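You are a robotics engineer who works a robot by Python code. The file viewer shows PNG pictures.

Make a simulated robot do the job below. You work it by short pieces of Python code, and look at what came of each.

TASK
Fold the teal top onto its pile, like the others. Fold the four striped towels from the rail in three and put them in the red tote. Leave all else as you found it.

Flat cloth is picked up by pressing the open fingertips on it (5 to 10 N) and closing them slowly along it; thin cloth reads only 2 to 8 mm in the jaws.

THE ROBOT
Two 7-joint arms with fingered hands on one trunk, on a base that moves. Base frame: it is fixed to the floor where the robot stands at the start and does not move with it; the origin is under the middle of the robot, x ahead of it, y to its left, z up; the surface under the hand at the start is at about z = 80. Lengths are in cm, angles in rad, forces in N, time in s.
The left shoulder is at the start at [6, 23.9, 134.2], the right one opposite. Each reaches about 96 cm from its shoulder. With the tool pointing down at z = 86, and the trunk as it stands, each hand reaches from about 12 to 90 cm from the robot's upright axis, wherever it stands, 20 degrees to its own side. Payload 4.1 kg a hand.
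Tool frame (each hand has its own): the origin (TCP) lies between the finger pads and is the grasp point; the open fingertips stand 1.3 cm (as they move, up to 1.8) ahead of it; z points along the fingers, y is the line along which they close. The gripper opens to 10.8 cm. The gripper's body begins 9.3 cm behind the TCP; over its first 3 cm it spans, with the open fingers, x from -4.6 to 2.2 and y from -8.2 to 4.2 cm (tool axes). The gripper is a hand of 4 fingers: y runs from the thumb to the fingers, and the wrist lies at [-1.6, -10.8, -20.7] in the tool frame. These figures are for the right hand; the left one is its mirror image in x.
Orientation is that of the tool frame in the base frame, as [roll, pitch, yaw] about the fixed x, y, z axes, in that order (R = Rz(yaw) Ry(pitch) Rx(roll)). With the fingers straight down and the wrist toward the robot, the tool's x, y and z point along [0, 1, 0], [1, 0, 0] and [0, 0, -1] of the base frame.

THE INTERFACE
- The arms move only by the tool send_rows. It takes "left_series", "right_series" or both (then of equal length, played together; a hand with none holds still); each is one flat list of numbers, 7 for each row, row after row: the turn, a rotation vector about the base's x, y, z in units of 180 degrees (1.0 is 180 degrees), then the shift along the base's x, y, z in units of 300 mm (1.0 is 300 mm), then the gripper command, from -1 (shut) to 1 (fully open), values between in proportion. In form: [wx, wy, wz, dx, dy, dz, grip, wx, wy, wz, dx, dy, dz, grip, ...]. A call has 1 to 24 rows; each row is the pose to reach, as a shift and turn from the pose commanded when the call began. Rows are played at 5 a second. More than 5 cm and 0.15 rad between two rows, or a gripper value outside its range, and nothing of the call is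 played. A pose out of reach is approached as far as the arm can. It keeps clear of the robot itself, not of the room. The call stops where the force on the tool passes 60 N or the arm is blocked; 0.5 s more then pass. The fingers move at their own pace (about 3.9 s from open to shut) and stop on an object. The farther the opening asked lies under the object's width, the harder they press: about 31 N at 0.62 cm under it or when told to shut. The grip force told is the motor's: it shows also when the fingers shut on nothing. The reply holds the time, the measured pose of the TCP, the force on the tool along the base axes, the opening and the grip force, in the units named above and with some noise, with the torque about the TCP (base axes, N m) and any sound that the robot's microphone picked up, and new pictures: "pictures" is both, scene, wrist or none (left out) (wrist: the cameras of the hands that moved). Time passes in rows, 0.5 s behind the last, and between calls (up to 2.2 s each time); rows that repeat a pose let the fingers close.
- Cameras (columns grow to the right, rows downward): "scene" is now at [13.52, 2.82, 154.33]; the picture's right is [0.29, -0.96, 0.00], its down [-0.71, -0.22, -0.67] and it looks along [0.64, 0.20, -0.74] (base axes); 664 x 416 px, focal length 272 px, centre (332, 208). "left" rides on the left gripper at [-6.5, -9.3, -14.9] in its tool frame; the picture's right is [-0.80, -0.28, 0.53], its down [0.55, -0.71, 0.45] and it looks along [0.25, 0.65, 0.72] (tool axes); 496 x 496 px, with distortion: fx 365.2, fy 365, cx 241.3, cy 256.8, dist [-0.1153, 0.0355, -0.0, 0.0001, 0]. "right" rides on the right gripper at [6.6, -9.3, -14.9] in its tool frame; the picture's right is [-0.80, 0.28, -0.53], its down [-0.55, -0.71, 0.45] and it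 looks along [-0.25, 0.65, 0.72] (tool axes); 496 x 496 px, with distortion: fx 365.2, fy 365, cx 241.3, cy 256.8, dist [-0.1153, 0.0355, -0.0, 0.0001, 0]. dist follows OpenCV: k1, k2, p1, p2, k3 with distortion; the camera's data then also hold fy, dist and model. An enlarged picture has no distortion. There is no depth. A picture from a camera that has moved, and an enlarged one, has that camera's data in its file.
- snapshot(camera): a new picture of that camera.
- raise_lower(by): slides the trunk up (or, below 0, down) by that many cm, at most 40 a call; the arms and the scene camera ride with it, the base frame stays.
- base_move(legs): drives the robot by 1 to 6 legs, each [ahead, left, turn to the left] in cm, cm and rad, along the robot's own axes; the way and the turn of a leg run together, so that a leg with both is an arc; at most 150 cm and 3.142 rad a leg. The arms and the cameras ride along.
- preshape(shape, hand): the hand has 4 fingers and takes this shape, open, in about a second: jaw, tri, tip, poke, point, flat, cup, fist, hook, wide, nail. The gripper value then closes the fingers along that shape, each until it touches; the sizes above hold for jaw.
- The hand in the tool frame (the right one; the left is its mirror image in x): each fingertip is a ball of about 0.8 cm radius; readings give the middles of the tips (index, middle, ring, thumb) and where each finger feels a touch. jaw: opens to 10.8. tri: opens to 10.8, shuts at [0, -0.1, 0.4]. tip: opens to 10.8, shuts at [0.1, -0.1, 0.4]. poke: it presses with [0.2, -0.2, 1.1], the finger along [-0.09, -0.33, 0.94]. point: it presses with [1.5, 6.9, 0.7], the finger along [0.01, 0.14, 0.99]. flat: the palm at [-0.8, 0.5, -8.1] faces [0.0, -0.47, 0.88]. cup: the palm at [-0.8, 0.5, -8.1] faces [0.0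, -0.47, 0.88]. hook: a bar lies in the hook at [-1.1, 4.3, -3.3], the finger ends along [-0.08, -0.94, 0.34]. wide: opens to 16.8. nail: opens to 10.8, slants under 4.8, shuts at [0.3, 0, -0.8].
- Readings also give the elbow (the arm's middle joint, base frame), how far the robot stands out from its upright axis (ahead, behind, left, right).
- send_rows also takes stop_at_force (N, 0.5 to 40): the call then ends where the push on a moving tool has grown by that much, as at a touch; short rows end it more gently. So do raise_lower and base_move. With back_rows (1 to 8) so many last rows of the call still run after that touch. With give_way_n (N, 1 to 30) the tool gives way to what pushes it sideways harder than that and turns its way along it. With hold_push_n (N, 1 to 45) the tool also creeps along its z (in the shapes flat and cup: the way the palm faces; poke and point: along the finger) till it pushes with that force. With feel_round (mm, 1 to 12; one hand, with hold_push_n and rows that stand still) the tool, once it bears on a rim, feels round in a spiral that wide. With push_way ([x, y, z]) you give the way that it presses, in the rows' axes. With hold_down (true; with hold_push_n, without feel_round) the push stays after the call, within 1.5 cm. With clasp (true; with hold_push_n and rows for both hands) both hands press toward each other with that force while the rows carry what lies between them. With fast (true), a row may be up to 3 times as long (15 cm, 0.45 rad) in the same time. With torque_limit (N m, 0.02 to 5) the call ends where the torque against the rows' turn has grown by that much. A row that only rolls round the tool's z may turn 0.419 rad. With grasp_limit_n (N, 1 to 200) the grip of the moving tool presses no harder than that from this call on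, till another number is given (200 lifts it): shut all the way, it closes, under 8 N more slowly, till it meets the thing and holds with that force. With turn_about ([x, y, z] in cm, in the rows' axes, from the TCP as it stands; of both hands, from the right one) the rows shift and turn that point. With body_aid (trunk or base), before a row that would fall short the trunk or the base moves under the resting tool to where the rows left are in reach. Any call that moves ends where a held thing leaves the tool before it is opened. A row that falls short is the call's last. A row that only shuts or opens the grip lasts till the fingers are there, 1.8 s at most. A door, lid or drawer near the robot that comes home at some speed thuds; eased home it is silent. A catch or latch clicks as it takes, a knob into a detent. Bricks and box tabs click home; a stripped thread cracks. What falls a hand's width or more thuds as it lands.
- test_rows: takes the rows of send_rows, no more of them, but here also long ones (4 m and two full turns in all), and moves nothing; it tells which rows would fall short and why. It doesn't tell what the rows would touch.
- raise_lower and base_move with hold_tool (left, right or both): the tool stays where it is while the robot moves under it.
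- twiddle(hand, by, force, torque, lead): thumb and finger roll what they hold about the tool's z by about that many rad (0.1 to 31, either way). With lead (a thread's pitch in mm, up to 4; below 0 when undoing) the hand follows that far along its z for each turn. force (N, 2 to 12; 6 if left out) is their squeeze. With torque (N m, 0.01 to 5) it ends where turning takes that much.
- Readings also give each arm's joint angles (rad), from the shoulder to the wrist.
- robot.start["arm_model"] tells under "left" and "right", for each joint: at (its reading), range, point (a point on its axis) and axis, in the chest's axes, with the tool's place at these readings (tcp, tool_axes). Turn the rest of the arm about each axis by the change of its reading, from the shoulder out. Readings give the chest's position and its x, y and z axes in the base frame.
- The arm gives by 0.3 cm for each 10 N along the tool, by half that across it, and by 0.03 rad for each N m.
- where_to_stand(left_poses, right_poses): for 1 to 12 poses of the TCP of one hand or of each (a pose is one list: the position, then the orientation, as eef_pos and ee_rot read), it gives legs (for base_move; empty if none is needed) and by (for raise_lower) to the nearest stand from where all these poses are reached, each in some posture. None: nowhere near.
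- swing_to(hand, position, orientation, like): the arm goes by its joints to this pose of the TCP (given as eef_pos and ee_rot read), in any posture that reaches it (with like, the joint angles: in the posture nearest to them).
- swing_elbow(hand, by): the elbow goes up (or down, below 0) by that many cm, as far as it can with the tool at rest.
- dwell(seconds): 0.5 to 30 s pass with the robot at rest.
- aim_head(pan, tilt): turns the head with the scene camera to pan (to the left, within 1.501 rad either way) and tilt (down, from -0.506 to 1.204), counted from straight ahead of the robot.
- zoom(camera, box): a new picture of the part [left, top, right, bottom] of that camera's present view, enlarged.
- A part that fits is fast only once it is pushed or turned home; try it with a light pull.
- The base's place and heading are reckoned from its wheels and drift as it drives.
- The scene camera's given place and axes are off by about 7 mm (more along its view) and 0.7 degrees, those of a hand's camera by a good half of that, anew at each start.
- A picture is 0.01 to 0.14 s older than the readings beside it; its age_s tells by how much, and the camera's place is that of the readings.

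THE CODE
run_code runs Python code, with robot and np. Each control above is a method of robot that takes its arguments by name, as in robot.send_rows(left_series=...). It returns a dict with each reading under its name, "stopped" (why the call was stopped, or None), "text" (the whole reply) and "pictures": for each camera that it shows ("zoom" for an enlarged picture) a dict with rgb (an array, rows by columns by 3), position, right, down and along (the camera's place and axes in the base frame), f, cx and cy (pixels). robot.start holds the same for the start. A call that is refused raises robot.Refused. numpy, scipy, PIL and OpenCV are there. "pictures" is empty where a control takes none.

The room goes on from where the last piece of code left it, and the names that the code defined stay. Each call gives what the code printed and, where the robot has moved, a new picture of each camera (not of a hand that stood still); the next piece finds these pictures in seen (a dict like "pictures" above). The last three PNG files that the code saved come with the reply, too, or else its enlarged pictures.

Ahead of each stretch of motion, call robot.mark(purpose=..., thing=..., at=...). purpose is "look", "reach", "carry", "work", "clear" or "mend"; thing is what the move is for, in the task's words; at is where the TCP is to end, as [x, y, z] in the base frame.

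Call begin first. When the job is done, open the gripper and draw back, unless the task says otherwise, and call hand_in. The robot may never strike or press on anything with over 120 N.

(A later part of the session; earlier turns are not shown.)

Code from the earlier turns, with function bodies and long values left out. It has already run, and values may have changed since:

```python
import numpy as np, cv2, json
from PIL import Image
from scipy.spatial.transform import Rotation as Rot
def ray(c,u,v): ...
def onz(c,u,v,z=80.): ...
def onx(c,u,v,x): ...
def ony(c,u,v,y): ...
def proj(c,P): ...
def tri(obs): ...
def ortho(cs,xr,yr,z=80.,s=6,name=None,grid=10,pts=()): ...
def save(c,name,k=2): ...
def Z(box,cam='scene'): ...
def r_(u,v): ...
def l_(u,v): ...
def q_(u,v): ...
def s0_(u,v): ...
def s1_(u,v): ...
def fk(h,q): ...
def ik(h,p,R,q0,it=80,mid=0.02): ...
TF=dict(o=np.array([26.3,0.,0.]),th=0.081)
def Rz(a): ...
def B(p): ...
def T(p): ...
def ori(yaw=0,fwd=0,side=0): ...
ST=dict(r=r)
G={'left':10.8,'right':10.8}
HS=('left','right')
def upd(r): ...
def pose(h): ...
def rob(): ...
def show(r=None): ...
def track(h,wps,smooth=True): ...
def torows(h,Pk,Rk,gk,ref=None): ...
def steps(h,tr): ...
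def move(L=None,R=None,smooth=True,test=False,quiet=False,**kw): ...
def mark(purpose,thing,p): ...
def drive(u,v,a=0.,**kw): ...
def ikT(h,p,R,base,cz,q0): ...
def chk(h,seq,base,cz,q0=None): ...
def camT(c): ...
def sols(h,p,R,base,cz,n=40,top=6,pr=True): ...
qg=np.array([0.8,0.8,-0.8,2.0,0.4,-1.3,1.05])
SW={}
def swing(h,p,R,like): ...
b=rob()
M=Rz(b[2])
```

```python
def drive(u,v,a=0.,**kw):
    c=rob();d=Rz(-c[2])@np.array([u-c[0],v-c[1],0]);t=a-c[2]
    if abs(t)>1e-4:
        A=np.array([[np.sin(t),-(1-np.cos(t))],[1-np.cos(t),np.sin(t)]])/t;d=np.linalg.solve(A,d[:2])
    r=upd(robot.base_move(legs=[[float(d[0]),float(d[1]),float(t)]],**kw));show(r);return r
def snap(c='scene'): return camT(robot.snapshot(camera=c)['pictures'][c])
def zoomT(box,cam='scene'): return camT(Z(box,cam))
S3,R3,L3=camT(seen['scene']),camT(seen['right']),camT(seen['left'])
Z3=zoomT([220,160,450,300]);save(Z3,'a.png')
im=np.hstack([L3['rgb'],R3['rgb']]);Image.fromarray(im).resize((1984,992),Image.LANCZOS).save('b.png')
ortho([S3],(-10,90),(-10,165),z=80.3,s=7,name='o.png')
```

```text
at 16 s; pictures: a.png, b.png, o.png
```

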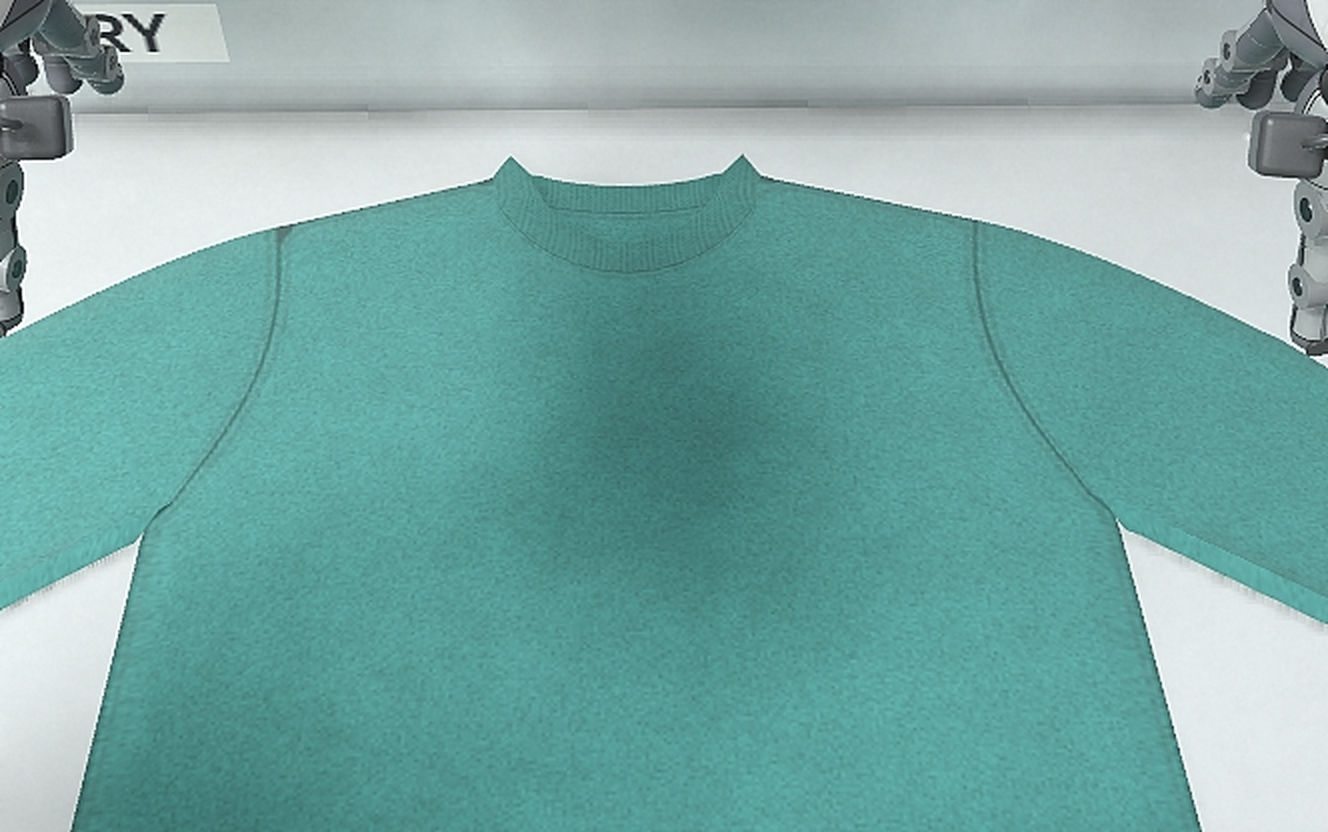

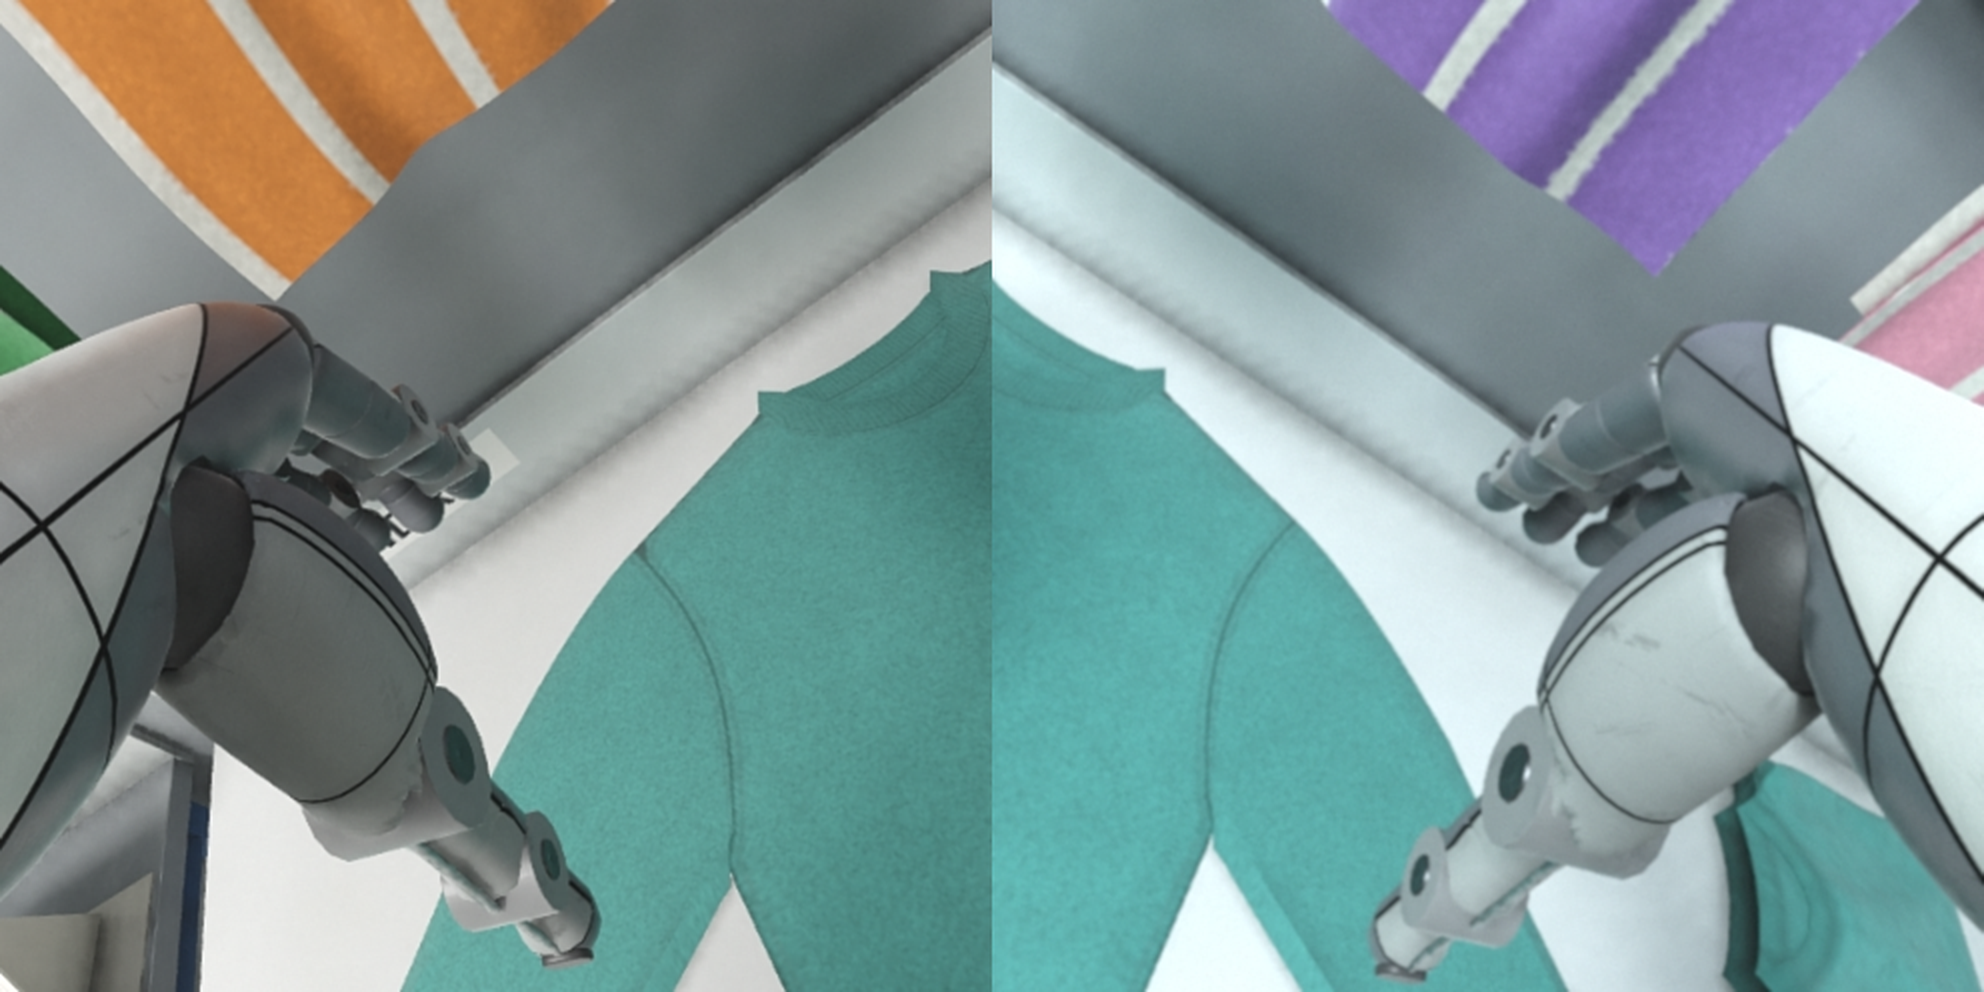

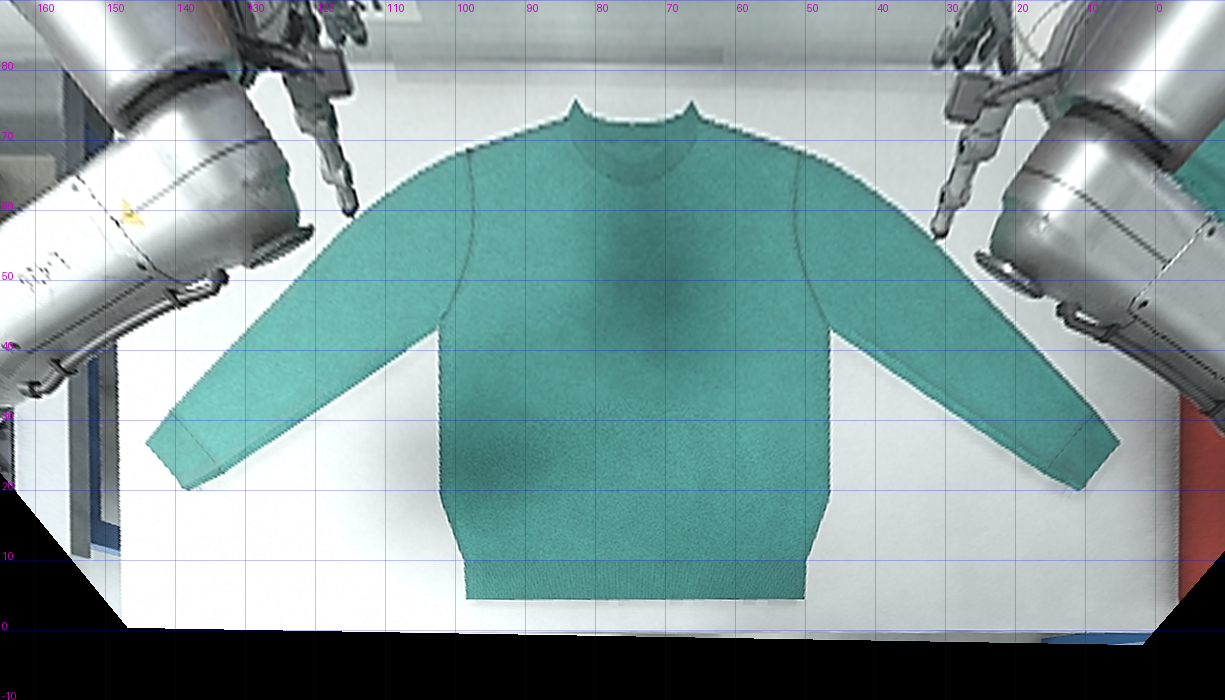

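```python
z=lambda u,v:(Z3,u/2,v/2); l=lambda u,v:(L3,u/2,v/2); rr=lambda u,v:(R3,(u-992)/2,v/2)
for n,o in dict(collR=[z(743,154),l(931,270),rr(1164,369)],collL=[z(511,156),l(758,392)],shR=[z(975,221),rr(1294,520)],shL=[z(284,227),l(638,549)],apR=[z(1119,523),rr(1211,840)],apL=[z(140,537),l(732,874)]).items():
    print(n,tri(o),[onz(c,u,v,80.5).round(1)[:2] for c,u,v in o])
def tips(h):
    p,R=pose(h);return p+np.array(ST['r'][h+'_fingertips'])@R.T
for h,c in(('left',L3),('right',R3)):
    print(h,'in scene zoom',(proj(Z3,tips(h))*2).round(0).tolist(),'in own',(proj(c,tips(h))*2+([992,0] if h=='right' else [0,0])).round(0).tolist())
```

```text
collR (array([72.84, 66.02, 81.66]), [0.64, 0.2, 0.45]) [array([75.1, 65.9]), array([73.8, 65.4]), array([73.5, 66.2])]
collL (array([72.11, 82.26, 82.59]), [0.47, 0.47]) [array([75.2, 82.5]), array([73.7, 81.9])]
shR (array([65.  , 51.19, 82.84]), [0.32, 0.32]) [array([67.9, 50.5]), array([66.8, 50.9])]
shL (array([62.65, 96.24, 85.26]), [0.39, 0.39]) [array([68.2, 97.7]), array([66.6, 97. ])]
apR (array([41.47, 46.88, 82.2 ]), [0.06, 0.06]) [array([42.7, 46.3]), array([42.1, 46.5])]
apL (array([ 40.88, 100.86,  83.25]), [0.3, 0.3]) [array([ 42.7, 102.2]), array([ 42. , 101.2])]
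left in scene zoom [[108.0, 97.0], [67.0, 96.0], [24.0, 89.0], [5.0, 327.0]] in own [[458.0, 485.0], [411.0, 517.0], [361.0, 541.0], [544.0, 920.0]]
right in scene zoom [[1204.0, 100.0], [1246.0, 100.0], [1291.0, 94.0], [1304.0, 333.0]] in own [[1502.0, 484.0], [1548.0, 518.0], [1600.0, 543.0], [1412.0, 922.0]]
at 16 s; pictures: none, as the robot has not moved
```

```python
mark('reach','teal top',(62,52,86))
upd(robot.raise_lower(by=-12))
r=move(L=[(10,(61.8,96,86),ori(),5.6)],R=[(10,(61.8,52,86),ori(),5.6)],pictures='both')
S4,R4,L4=[camT(r['pictures'][k]) for k in('scene','right','left')]
def both(Lc,Rc,name='b.png',k=2):
    im=np.hstack([Lc['rgb'],Rc['rgb']]);Image.fromarray(im).resize((int(992*k),int(496*k)),Image.LANCZOS).save(name)
both(L4,R4)
print(tips('left').round(1),tips('right').round(1))
```

```text
rows 10 err {'left': 0.13, 'right': 0.11}
t 20.9 stopped: None | robot [-2.3871e+01  7.4496e+01 -1.9000e-02] chest z 121.88
  left [61.7 96.  86. ] z [ 0.  0. -1.] y [ 1. -0.  0.] F [0.5, 1.3, 0.7] w 5.64 gf 0.0 elb [ 18. 110. 108.] q [1.01, 0.56, -0.94, 1.09, 0.68, -1.0, 0.77]
  right [61.9 52.  85.9] z [ 0.  0. -1.] y [ 1. -0.  0.] F [0.2, 0.1, -1.3] w 5.46 gf 0.0 elb [ 18.  39. 108.] q [1.04, 0.52, -0.94, 1.03, 0.7, -0.98, 0.73]
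  > left joints allow a turn about the tool's z of: [0.698, -1.047]
  > right joints allow a turn about the tool's z of: [0.873, -0.698]
[[65.2 95.1 85.6]
 [65.3 97.  85.6]
 [65.2 98.6 86. ]
 [58.1 96.3 85.7]] [[65.4 52.8 85.6]
 [65.5 51.1 85.5]
 [65.5 49.3 85.9]
 [58.3 51.8 85.6]]
at 21 s; pictures: scene, right, left, b.png
```

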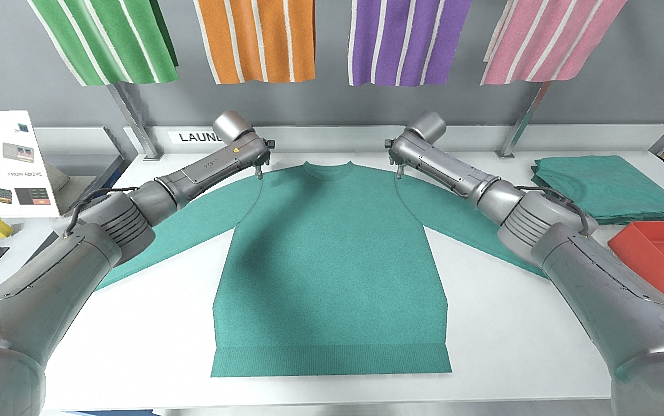

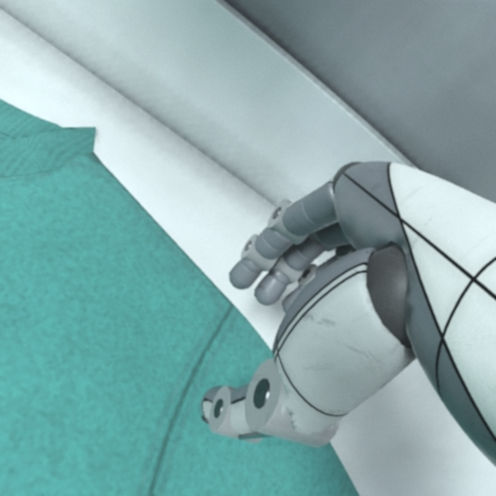

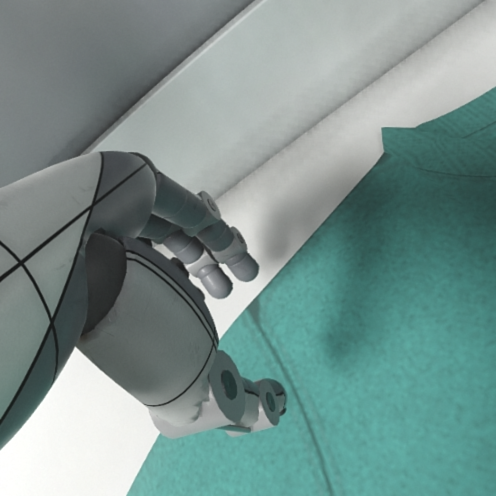

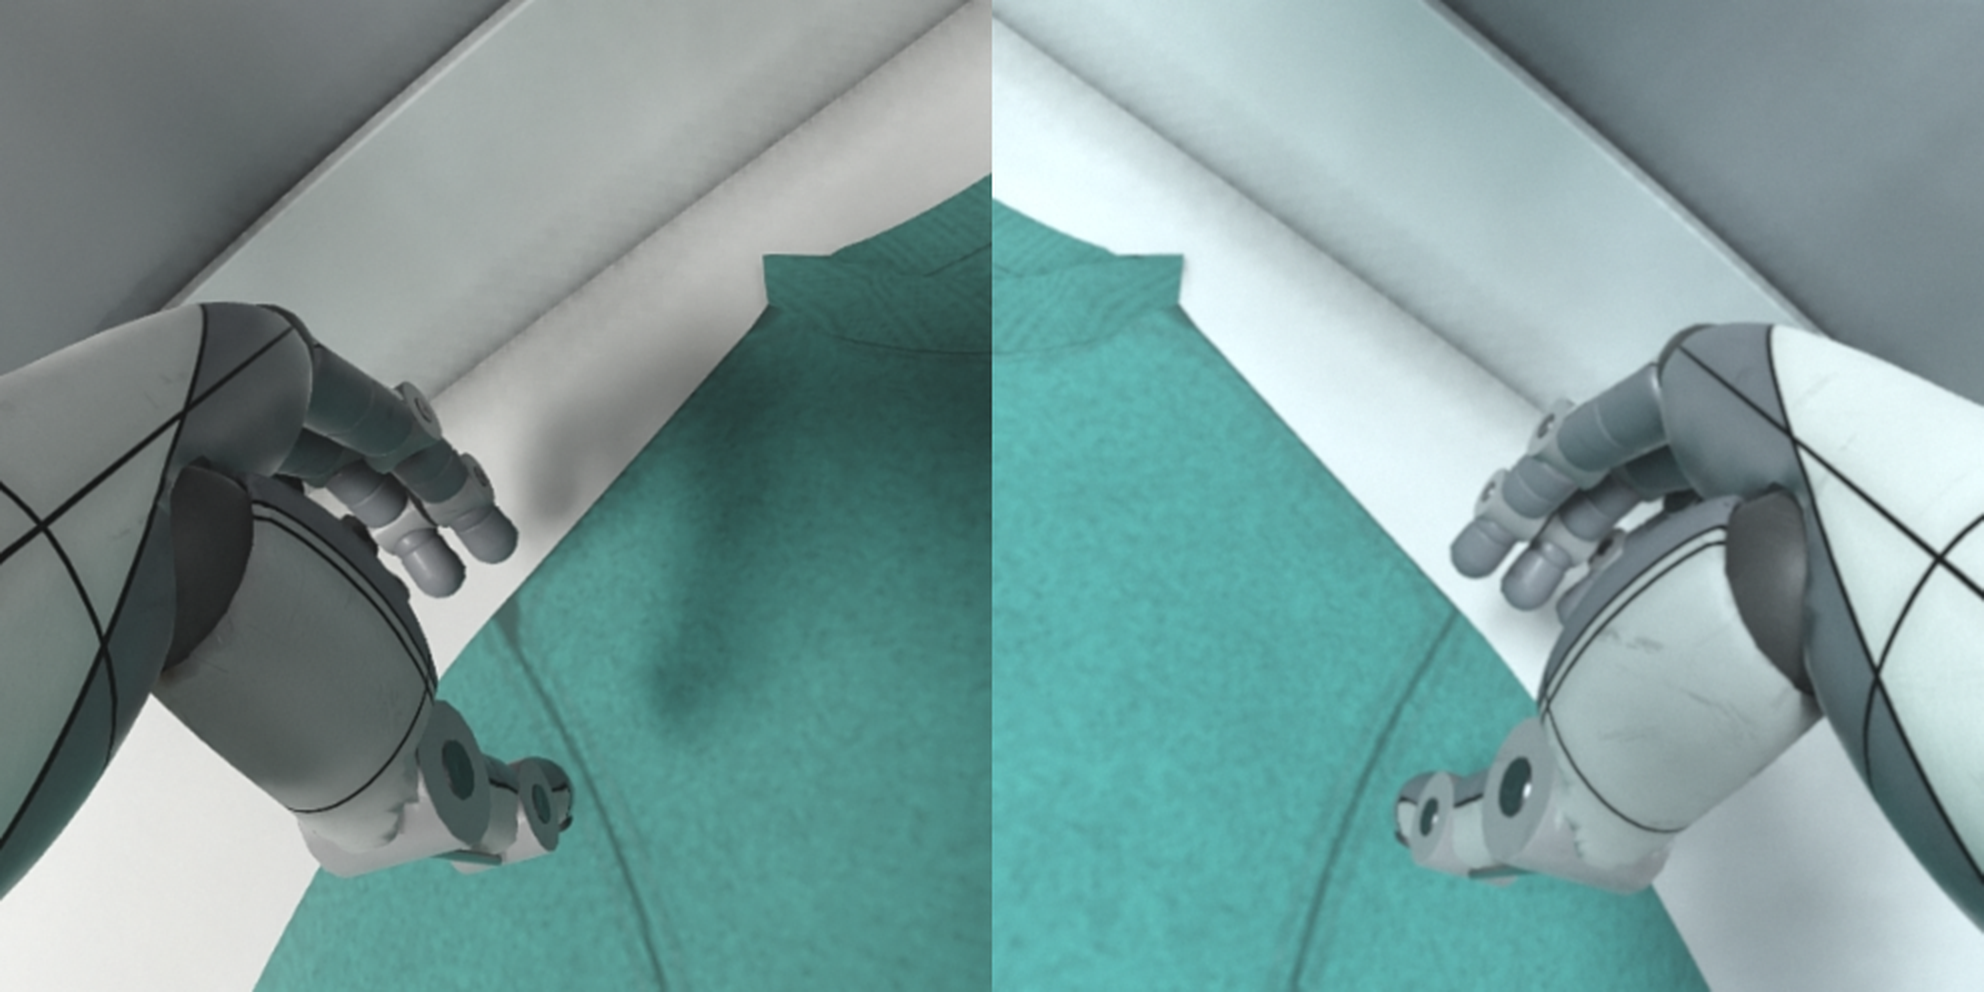

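```python
l4=lambda u,v:(L4,u/2,v/2); r4=lambda u,v:(R4,(u-992)/2,v/2)
for n,o in dict(shL=[l(638,549),l4(507,608)],shR=[rr(1294,520),r4(1458,608)],cL=[l(758,392),l4(763,254)],cR=[rr(1164,369),r4(1184,255)]).items():
    print(n,tri(o),[onz(c,u,v,80.5).round(1)[:2] for c,u,v in o])
```

```text
shL (array([66.41, 96.93, 80.68]), [0.04, 0.04]) [array([66.6, 97. ]), array([66.5, 97. ])]
shR (array([67.  , 50.86, 80.36]), [0.03, 0.03]) [array([66.8, 50.9]), array([66.9, 50.9])]
cL (array([75.63, 81.52, 78.67]), [0.05, 0.05]) [array([73.7, 81.9]), array([73.6, 82.2])]
cR (array([74.56, 66.43, 79.54]), [0.01, 0.01]) [array([73.5, 66.2]), array([73.6, 66.1])]
at 21 s; pictures: none, as the robot has not moved
```

```python
mark('reach','teal top',(61.9,52,81.5))
r=move(L=[(2,(61.7,96,83.2),ori(),None)],R=[(2,(62,52,83.2),ori(),None)],quiet=True)
def grip(hs,gs,**kw):
    r=upd(robot.send_rows(**{h+'_series':[float(x) for g in gs for x in (0,0,0,0,0,0,np.clip(g/5.4-1,-1,1))] for h in hs},**kw))
    for h in hs: G[h]=float(gs[-1])
    show(r);return r
r=grip(HS,[5.6]*7+list(np.linspace(5.6,0,12)[1:])+[0,0],hold_push_n=7,pictures='both')
print(r['text'])
both(r['pictures']['left'],r['pictures']['right'])
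```

```text
t 30.1 stopped: None | robot [-2.3871e+01  7.4496e+01 -1.9000e-02] chest z 121.89
  left [61.8 95.9 81.3] z [ 0. -0. -1.] y [1. 0. 0.] F [2.1, -2.1, 6.4] w 0.65 gf 30.7 elb [ 18. 108. 106.] q [0.99, 0.49, -0.95, 0.95, 0.66, -0.9, 0.75]
  right [62.1 52.  81.3] z [ 0. -0. -1.] y [1. 0. 0.] F [-0.7, 0.7, 8.9] w 0.32 gf 31.1 elb [ 18.  42. 106.] q [1.03, 0.44, -0.96, 0.87, 0.69, -0.87, 0.69]
  > left_mean force: [1.24, 0.61, 5.58]
  > right_mean force: [1.17, -0.34, 5.72]
  > left joints allow a turn about the tool's z of: [0.524, -0.873]
  > right joints allow a turn about the tool's z of: [0.698, -0.524]
time: 30.1
left_eef_pos: [80.17, 100.54, 81.28]
left_ee_rot: [3.14, 0.002, 1.653]
left_ft_force: [2.1, -2.1, 6.4]
left_mean force: [1.24, 0.61, 5.58]
left_torque: [0.21, 0.14, 0.12]
left_grip_width: 0.65
left_grasp_force: 30.7
left_shape: jaw
left_fingertips: [[-0.3, 1.03, 0.33], [1.04, 0.54, 0.21], [2.8, 0.68, 0.0], [-0.17, -0.25, -0.05]]
left_joint angles: [0.99, 0.494, -0.948, 0.951, 0.661, -0.901, 0.749]
left_elbow: [35.8, 108.9, 105.8]
right_eef_pos: [83.95, 56.84, 81.34]
right_ee_rot: [3.14, 0.003, 1.653]
right_ft_force: [-0.7, 0.7, 8.9]
right_mean force: [1.17, -0.34, 5.72]
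right_torque: [0.07, -0.17, 0.07]
right_grip_width: 0.32
right_grasp_force: 31.1
right_shape: jaw
right_fingertips: [[0.81, 0.89, 0.42], [-0.96, 0.73, 0.26], [-2.82, 0.5, 0.0], [0.13, -0.24, -0.02]]
right_joint angles: [1.026, 0.445, -0.96, 0.869, 0.693, -0.869, 0.688]
right_elbow: [40.8, 43.3, 106.4]
left joints allow a turn about the tool's z of: [0.524, -0.873]
right joints allow a turn about the tool's z of: [0.698, -0.524]
trunk travel left (down, up): [-72.6, 21.4]
robot x, y, heading: [-3.52, 72.32, 0.062]
stands out: [92.0, 29.0, 42.0, 40.0]
chest position: [-3.24, 72.39, 121.89]
chest axes: [[0.998, 0.0634, -0.003], [-0.0634, 0.998, 0.0002], [0.003, -0.0001, 1.0]]
head pan, tilt: [0.0, 0.798]
at 30 s; pictures: scene, right, left, b.png
```

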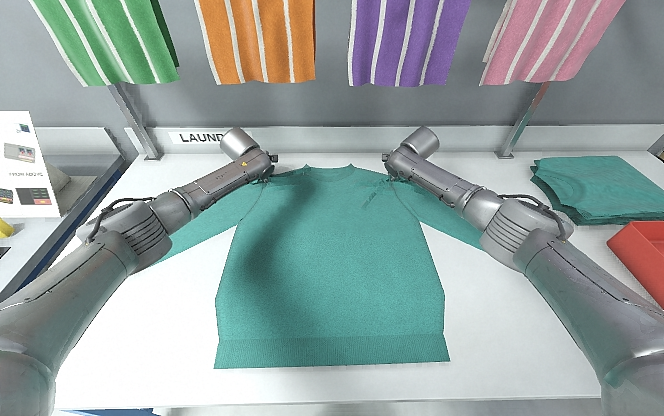

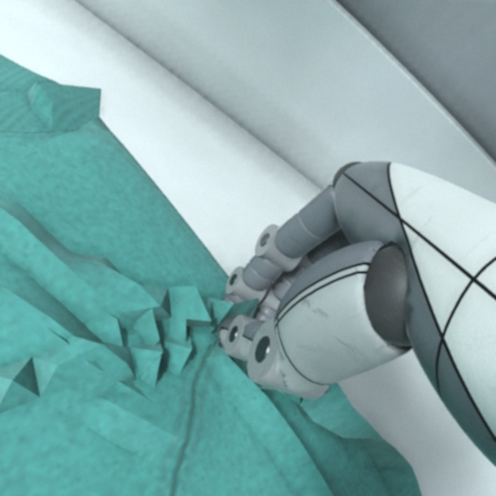

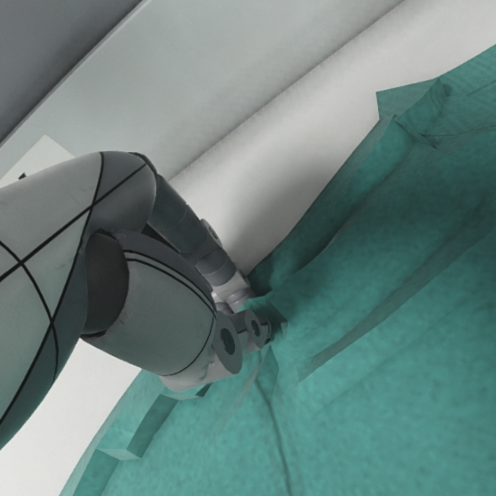

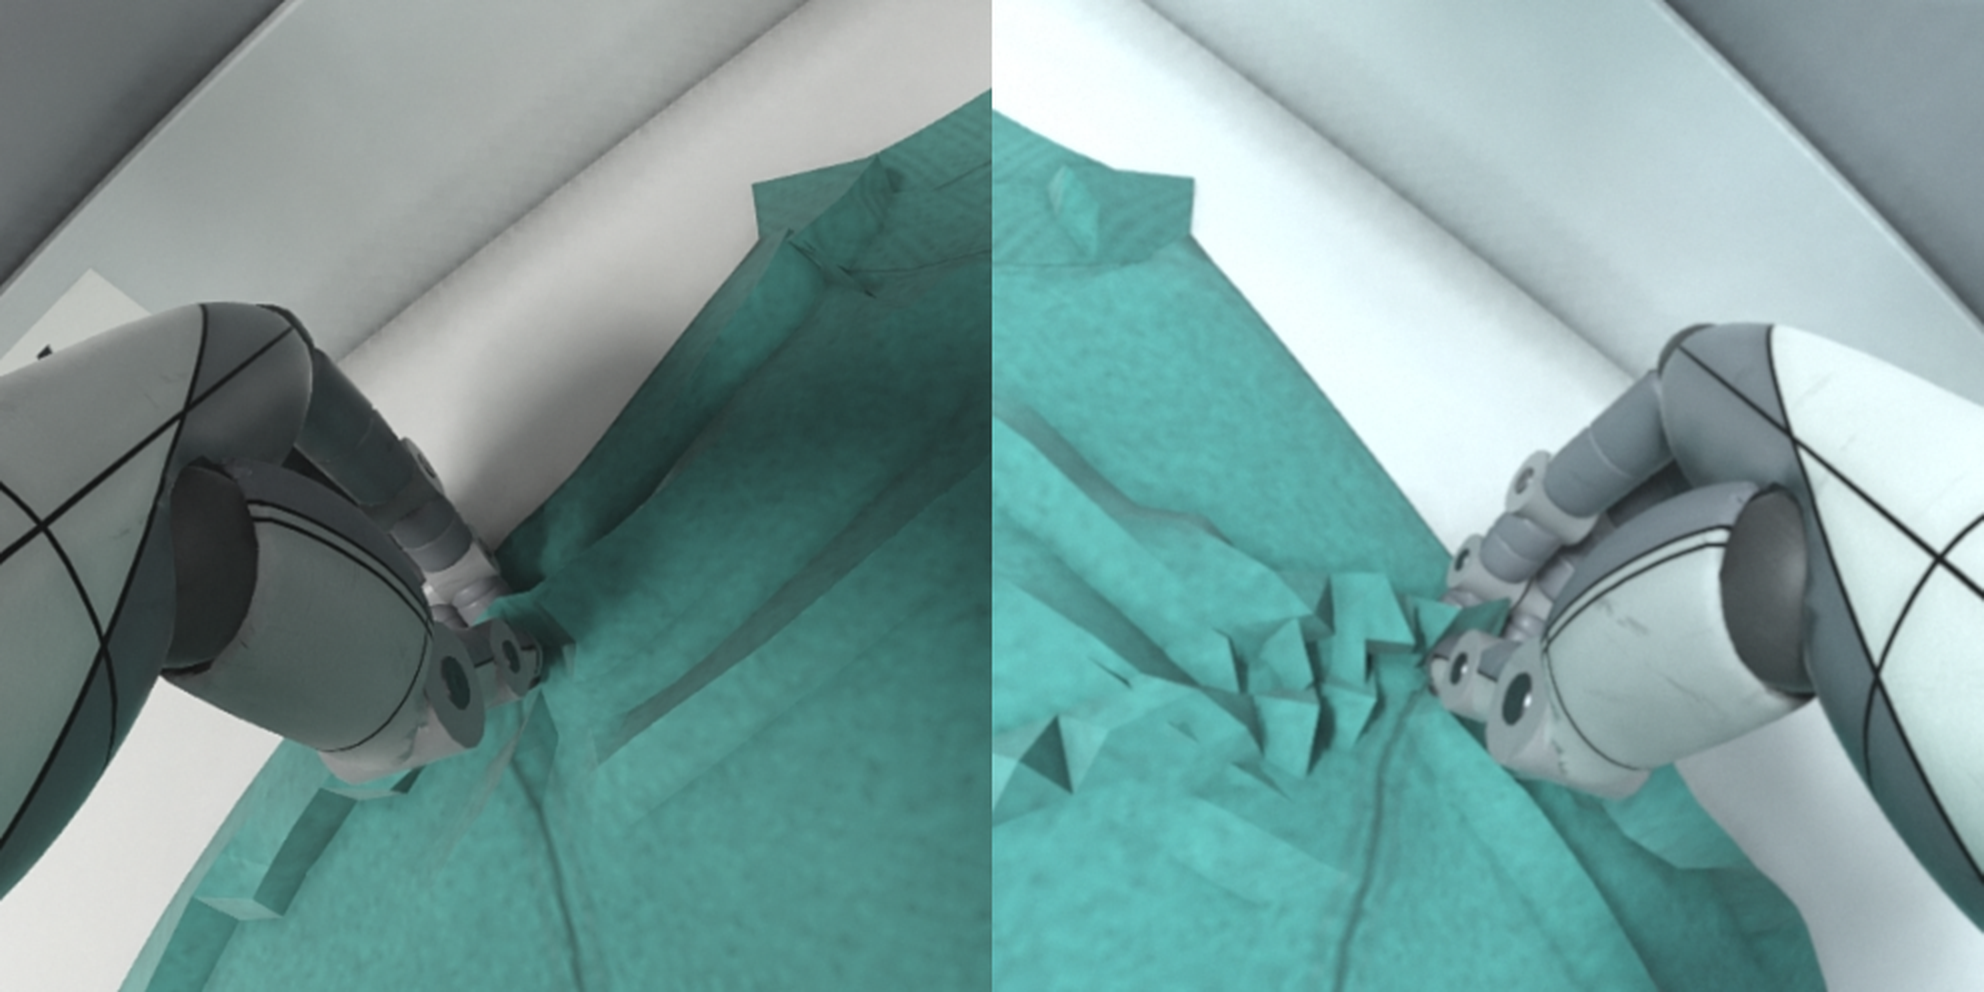

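```python
mark('work','teal top',(42,52,116))
def sym(wps,c=74.,hw=22.):
    L=[];R=[]
    for n,u,z,fwd,*rest in wps:
        w=rest[0] if rest else hw; yaw=rest[1] if len(rest)>1 else 0; g=rest[2] if len(rest)>2 else None
        L.append((n,(u,c+w,z),ori(-yaw,fwd),g));R.append((n,(u,c-w,z),ori(yaw,fwd),g))
    return dict(L=L,R=R)
r=move(**sym([(5,57,90,14),(6,47,103,38),(5,42,116,55)]),pictures='both')
both(r['pictures']['left'],r['pictures']['right']);save(r['pictures']['scene'],'a.png')
```

```text
rows 16 err {'left': 0.58, 'right': 0.56}
t 34.0 stopped: None | robot [-2.3871e+01  7.4496e+01 -1.9000e-02] chest z 121.87
  left [ 41.9  96.2 115.4] z [ 0.81 -0.   -0.58] y [0.58 0.   0.81] F [0.7, 2.2, -2.8] w 0.53 gf 31.3 elb [  5. 124. 103.] q [0.58, 0.88, -0.65, 2.3, -0.33, -1.24, 1.23]
  right [ 41.9  52.  115.4] z [ 0.81 -0.   -0.58] y [0.58 0.   0.81] F [2.6, 0.6, 0.1] w 0.05 gf 30.9 elb [  4.  25. 102.] q [0.59, 0.85, -0.65, 2.27, -0.31, -1.2, 1.2]
  > left joints allow a turn about the tool's z of: [5.411, -1.92]
  > right joints allow a turn about the tool's z of: [1.92, -1.92]
at 34 s; pictures: scene, right, left, b.png, a.png
```

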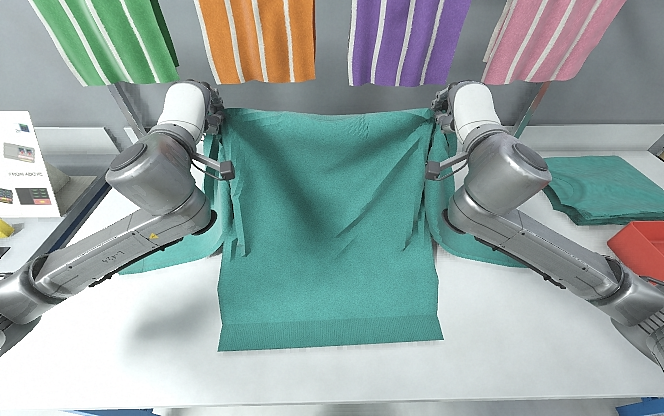

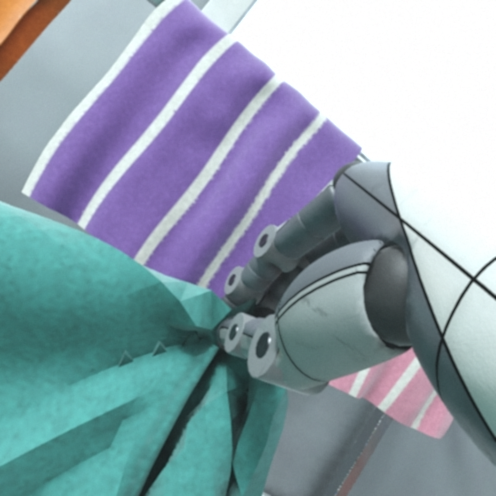

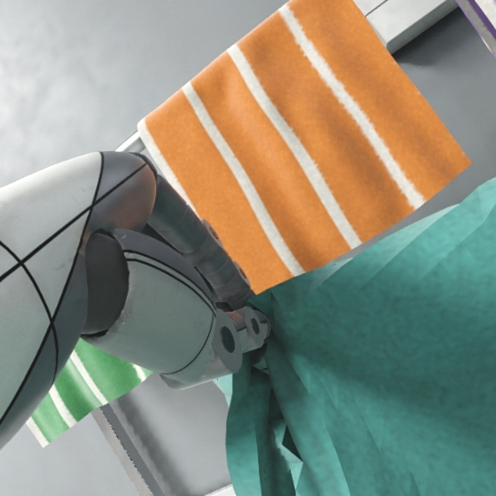

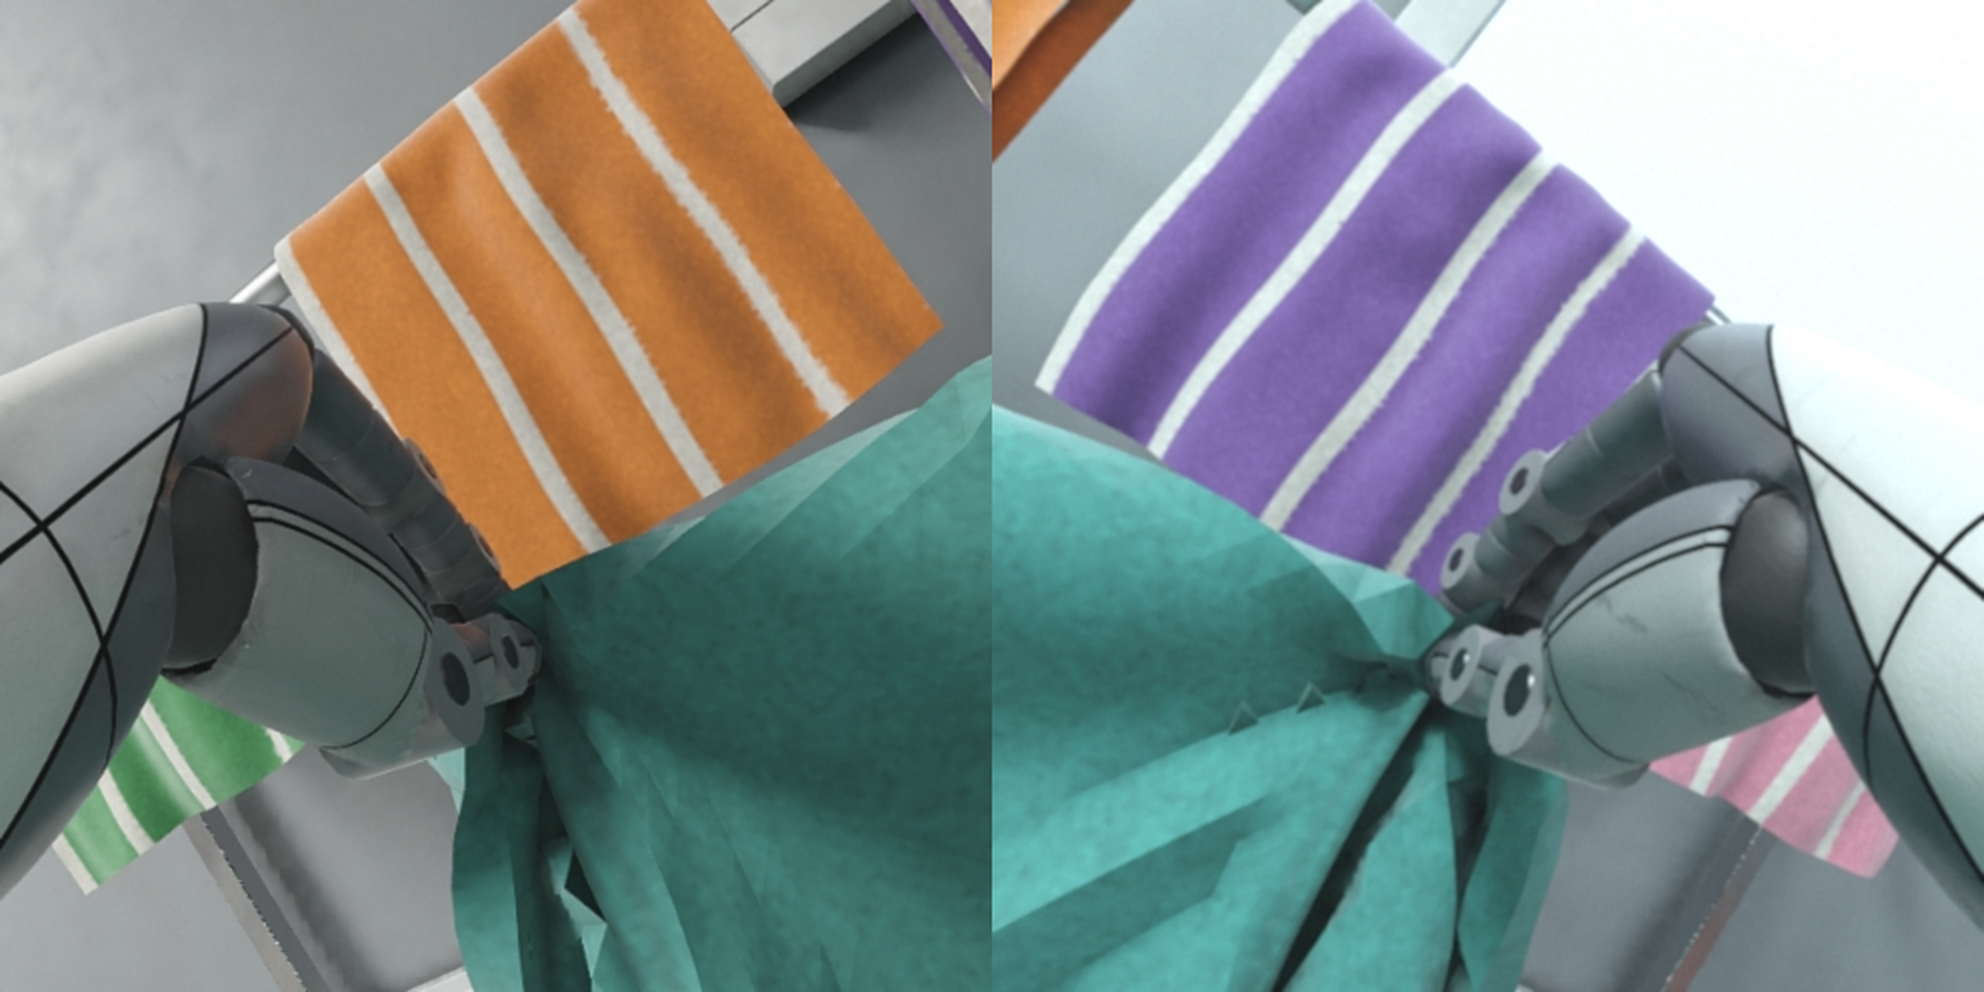

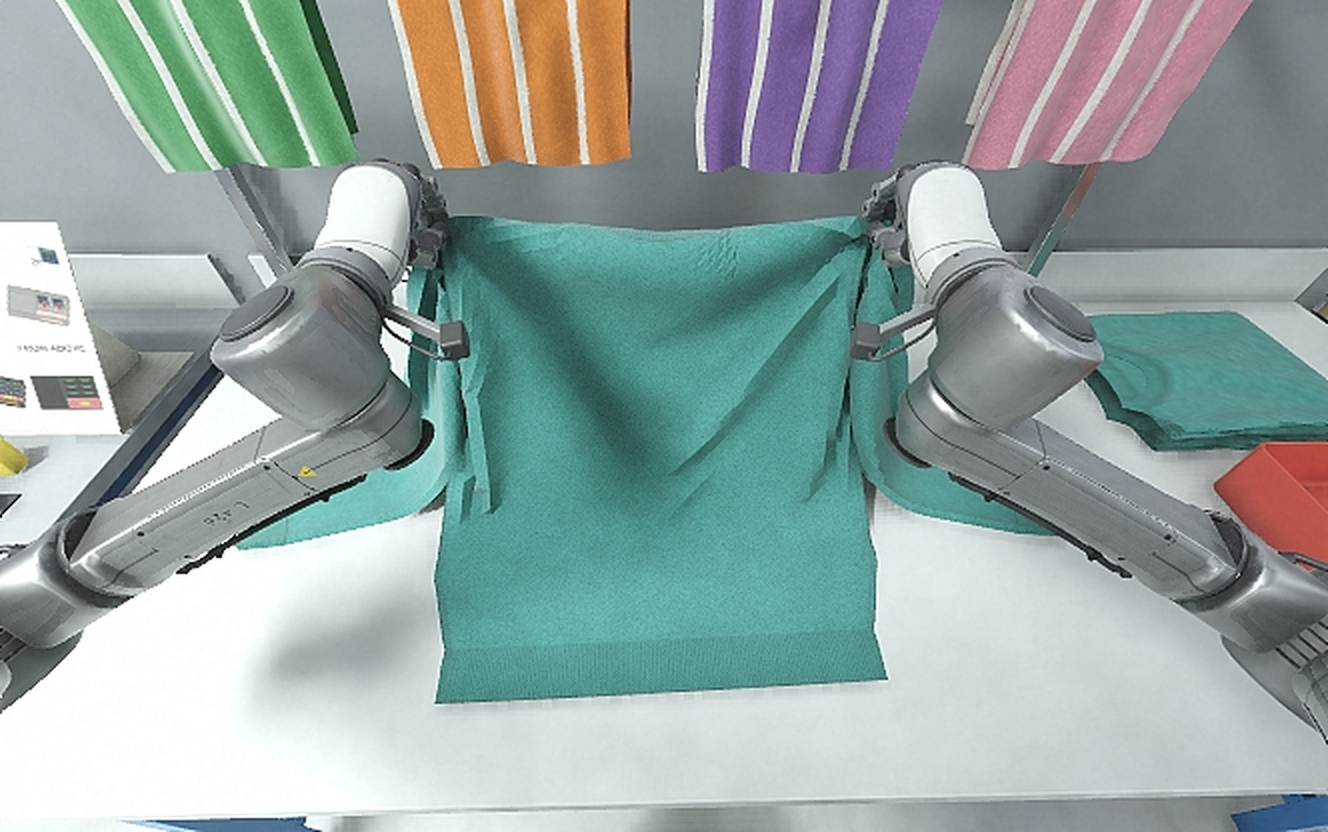

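```python
mark('work','teal top',(26,52,143))
r=drive(-43,74.3,0)
r=move(**sym([(10,27,143,72)]),pictures='both')
both(r['pictures']['left'],r['pictures']['right']);save(r['pictures']['scene'],'a.png')
```

```text
t 36.2 stopped: None | robot [-4.3128e+01  7.4323e+01 -7.0000e-03] chest z 121.87
  left [ 22.6  96.8 115.4] z [ 0.81  0.01 -0.58] y [0.58 0.01 0.81] F [0.4, 2.8, -4.4] w 0.53 gf 30.9 elb [-14. 124. 103.] q [0.58, 0.88, -0.65, 2.3, -0.33, -1.24, 1.23]
  right [ 23.2  52.6 115.4] z [ 0.81  0.01 -0.58] y [0.58 0.01 0.81] F [2.3, 0.2, 1.1] w 0.03 gf 31.4 elb [-14.  25. 102.] q [0.59, 0.85, -0.65, 2.27, -0.32, -1.2, 1.2]
rows 10 err {'left': 0.07, 'right': 0.1}
t 38.9 stopped: None | robot [-4.3128e+01  7.4323e+01 -7.0000e-03] chest z 121.93
  left [ 27.   96.  143.1] z [ 0.95  0.   -0.31] y [0.31 0.   0.95] F [1.1, 1.4, -3.8] w 0.49 gf 31.5 elb [ -4. 122. 117.] q [1.08, 0.92, -0.53, 2.11, -0.1, -1.21, 1.12]
  right [ 27.   52.  143.1] z [ 0.95  0.   -0.31] y [0.31 0.   0.95] F [3.5, 0.9, -1.1] w 0.03 gf 31.1 elb [ -5.  27. 116.] q [1.06, 0.91, -0.51, 2.11, -0.1, -1.19, 1.1]
  > left joints allow a turn about the tool's z of: [5.236, -2.269]
  > right joints allow a turn about the tool's z of: [2.269, -5.236]
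at 39 s; pictures: scene, right, left, b.png, a.png
```

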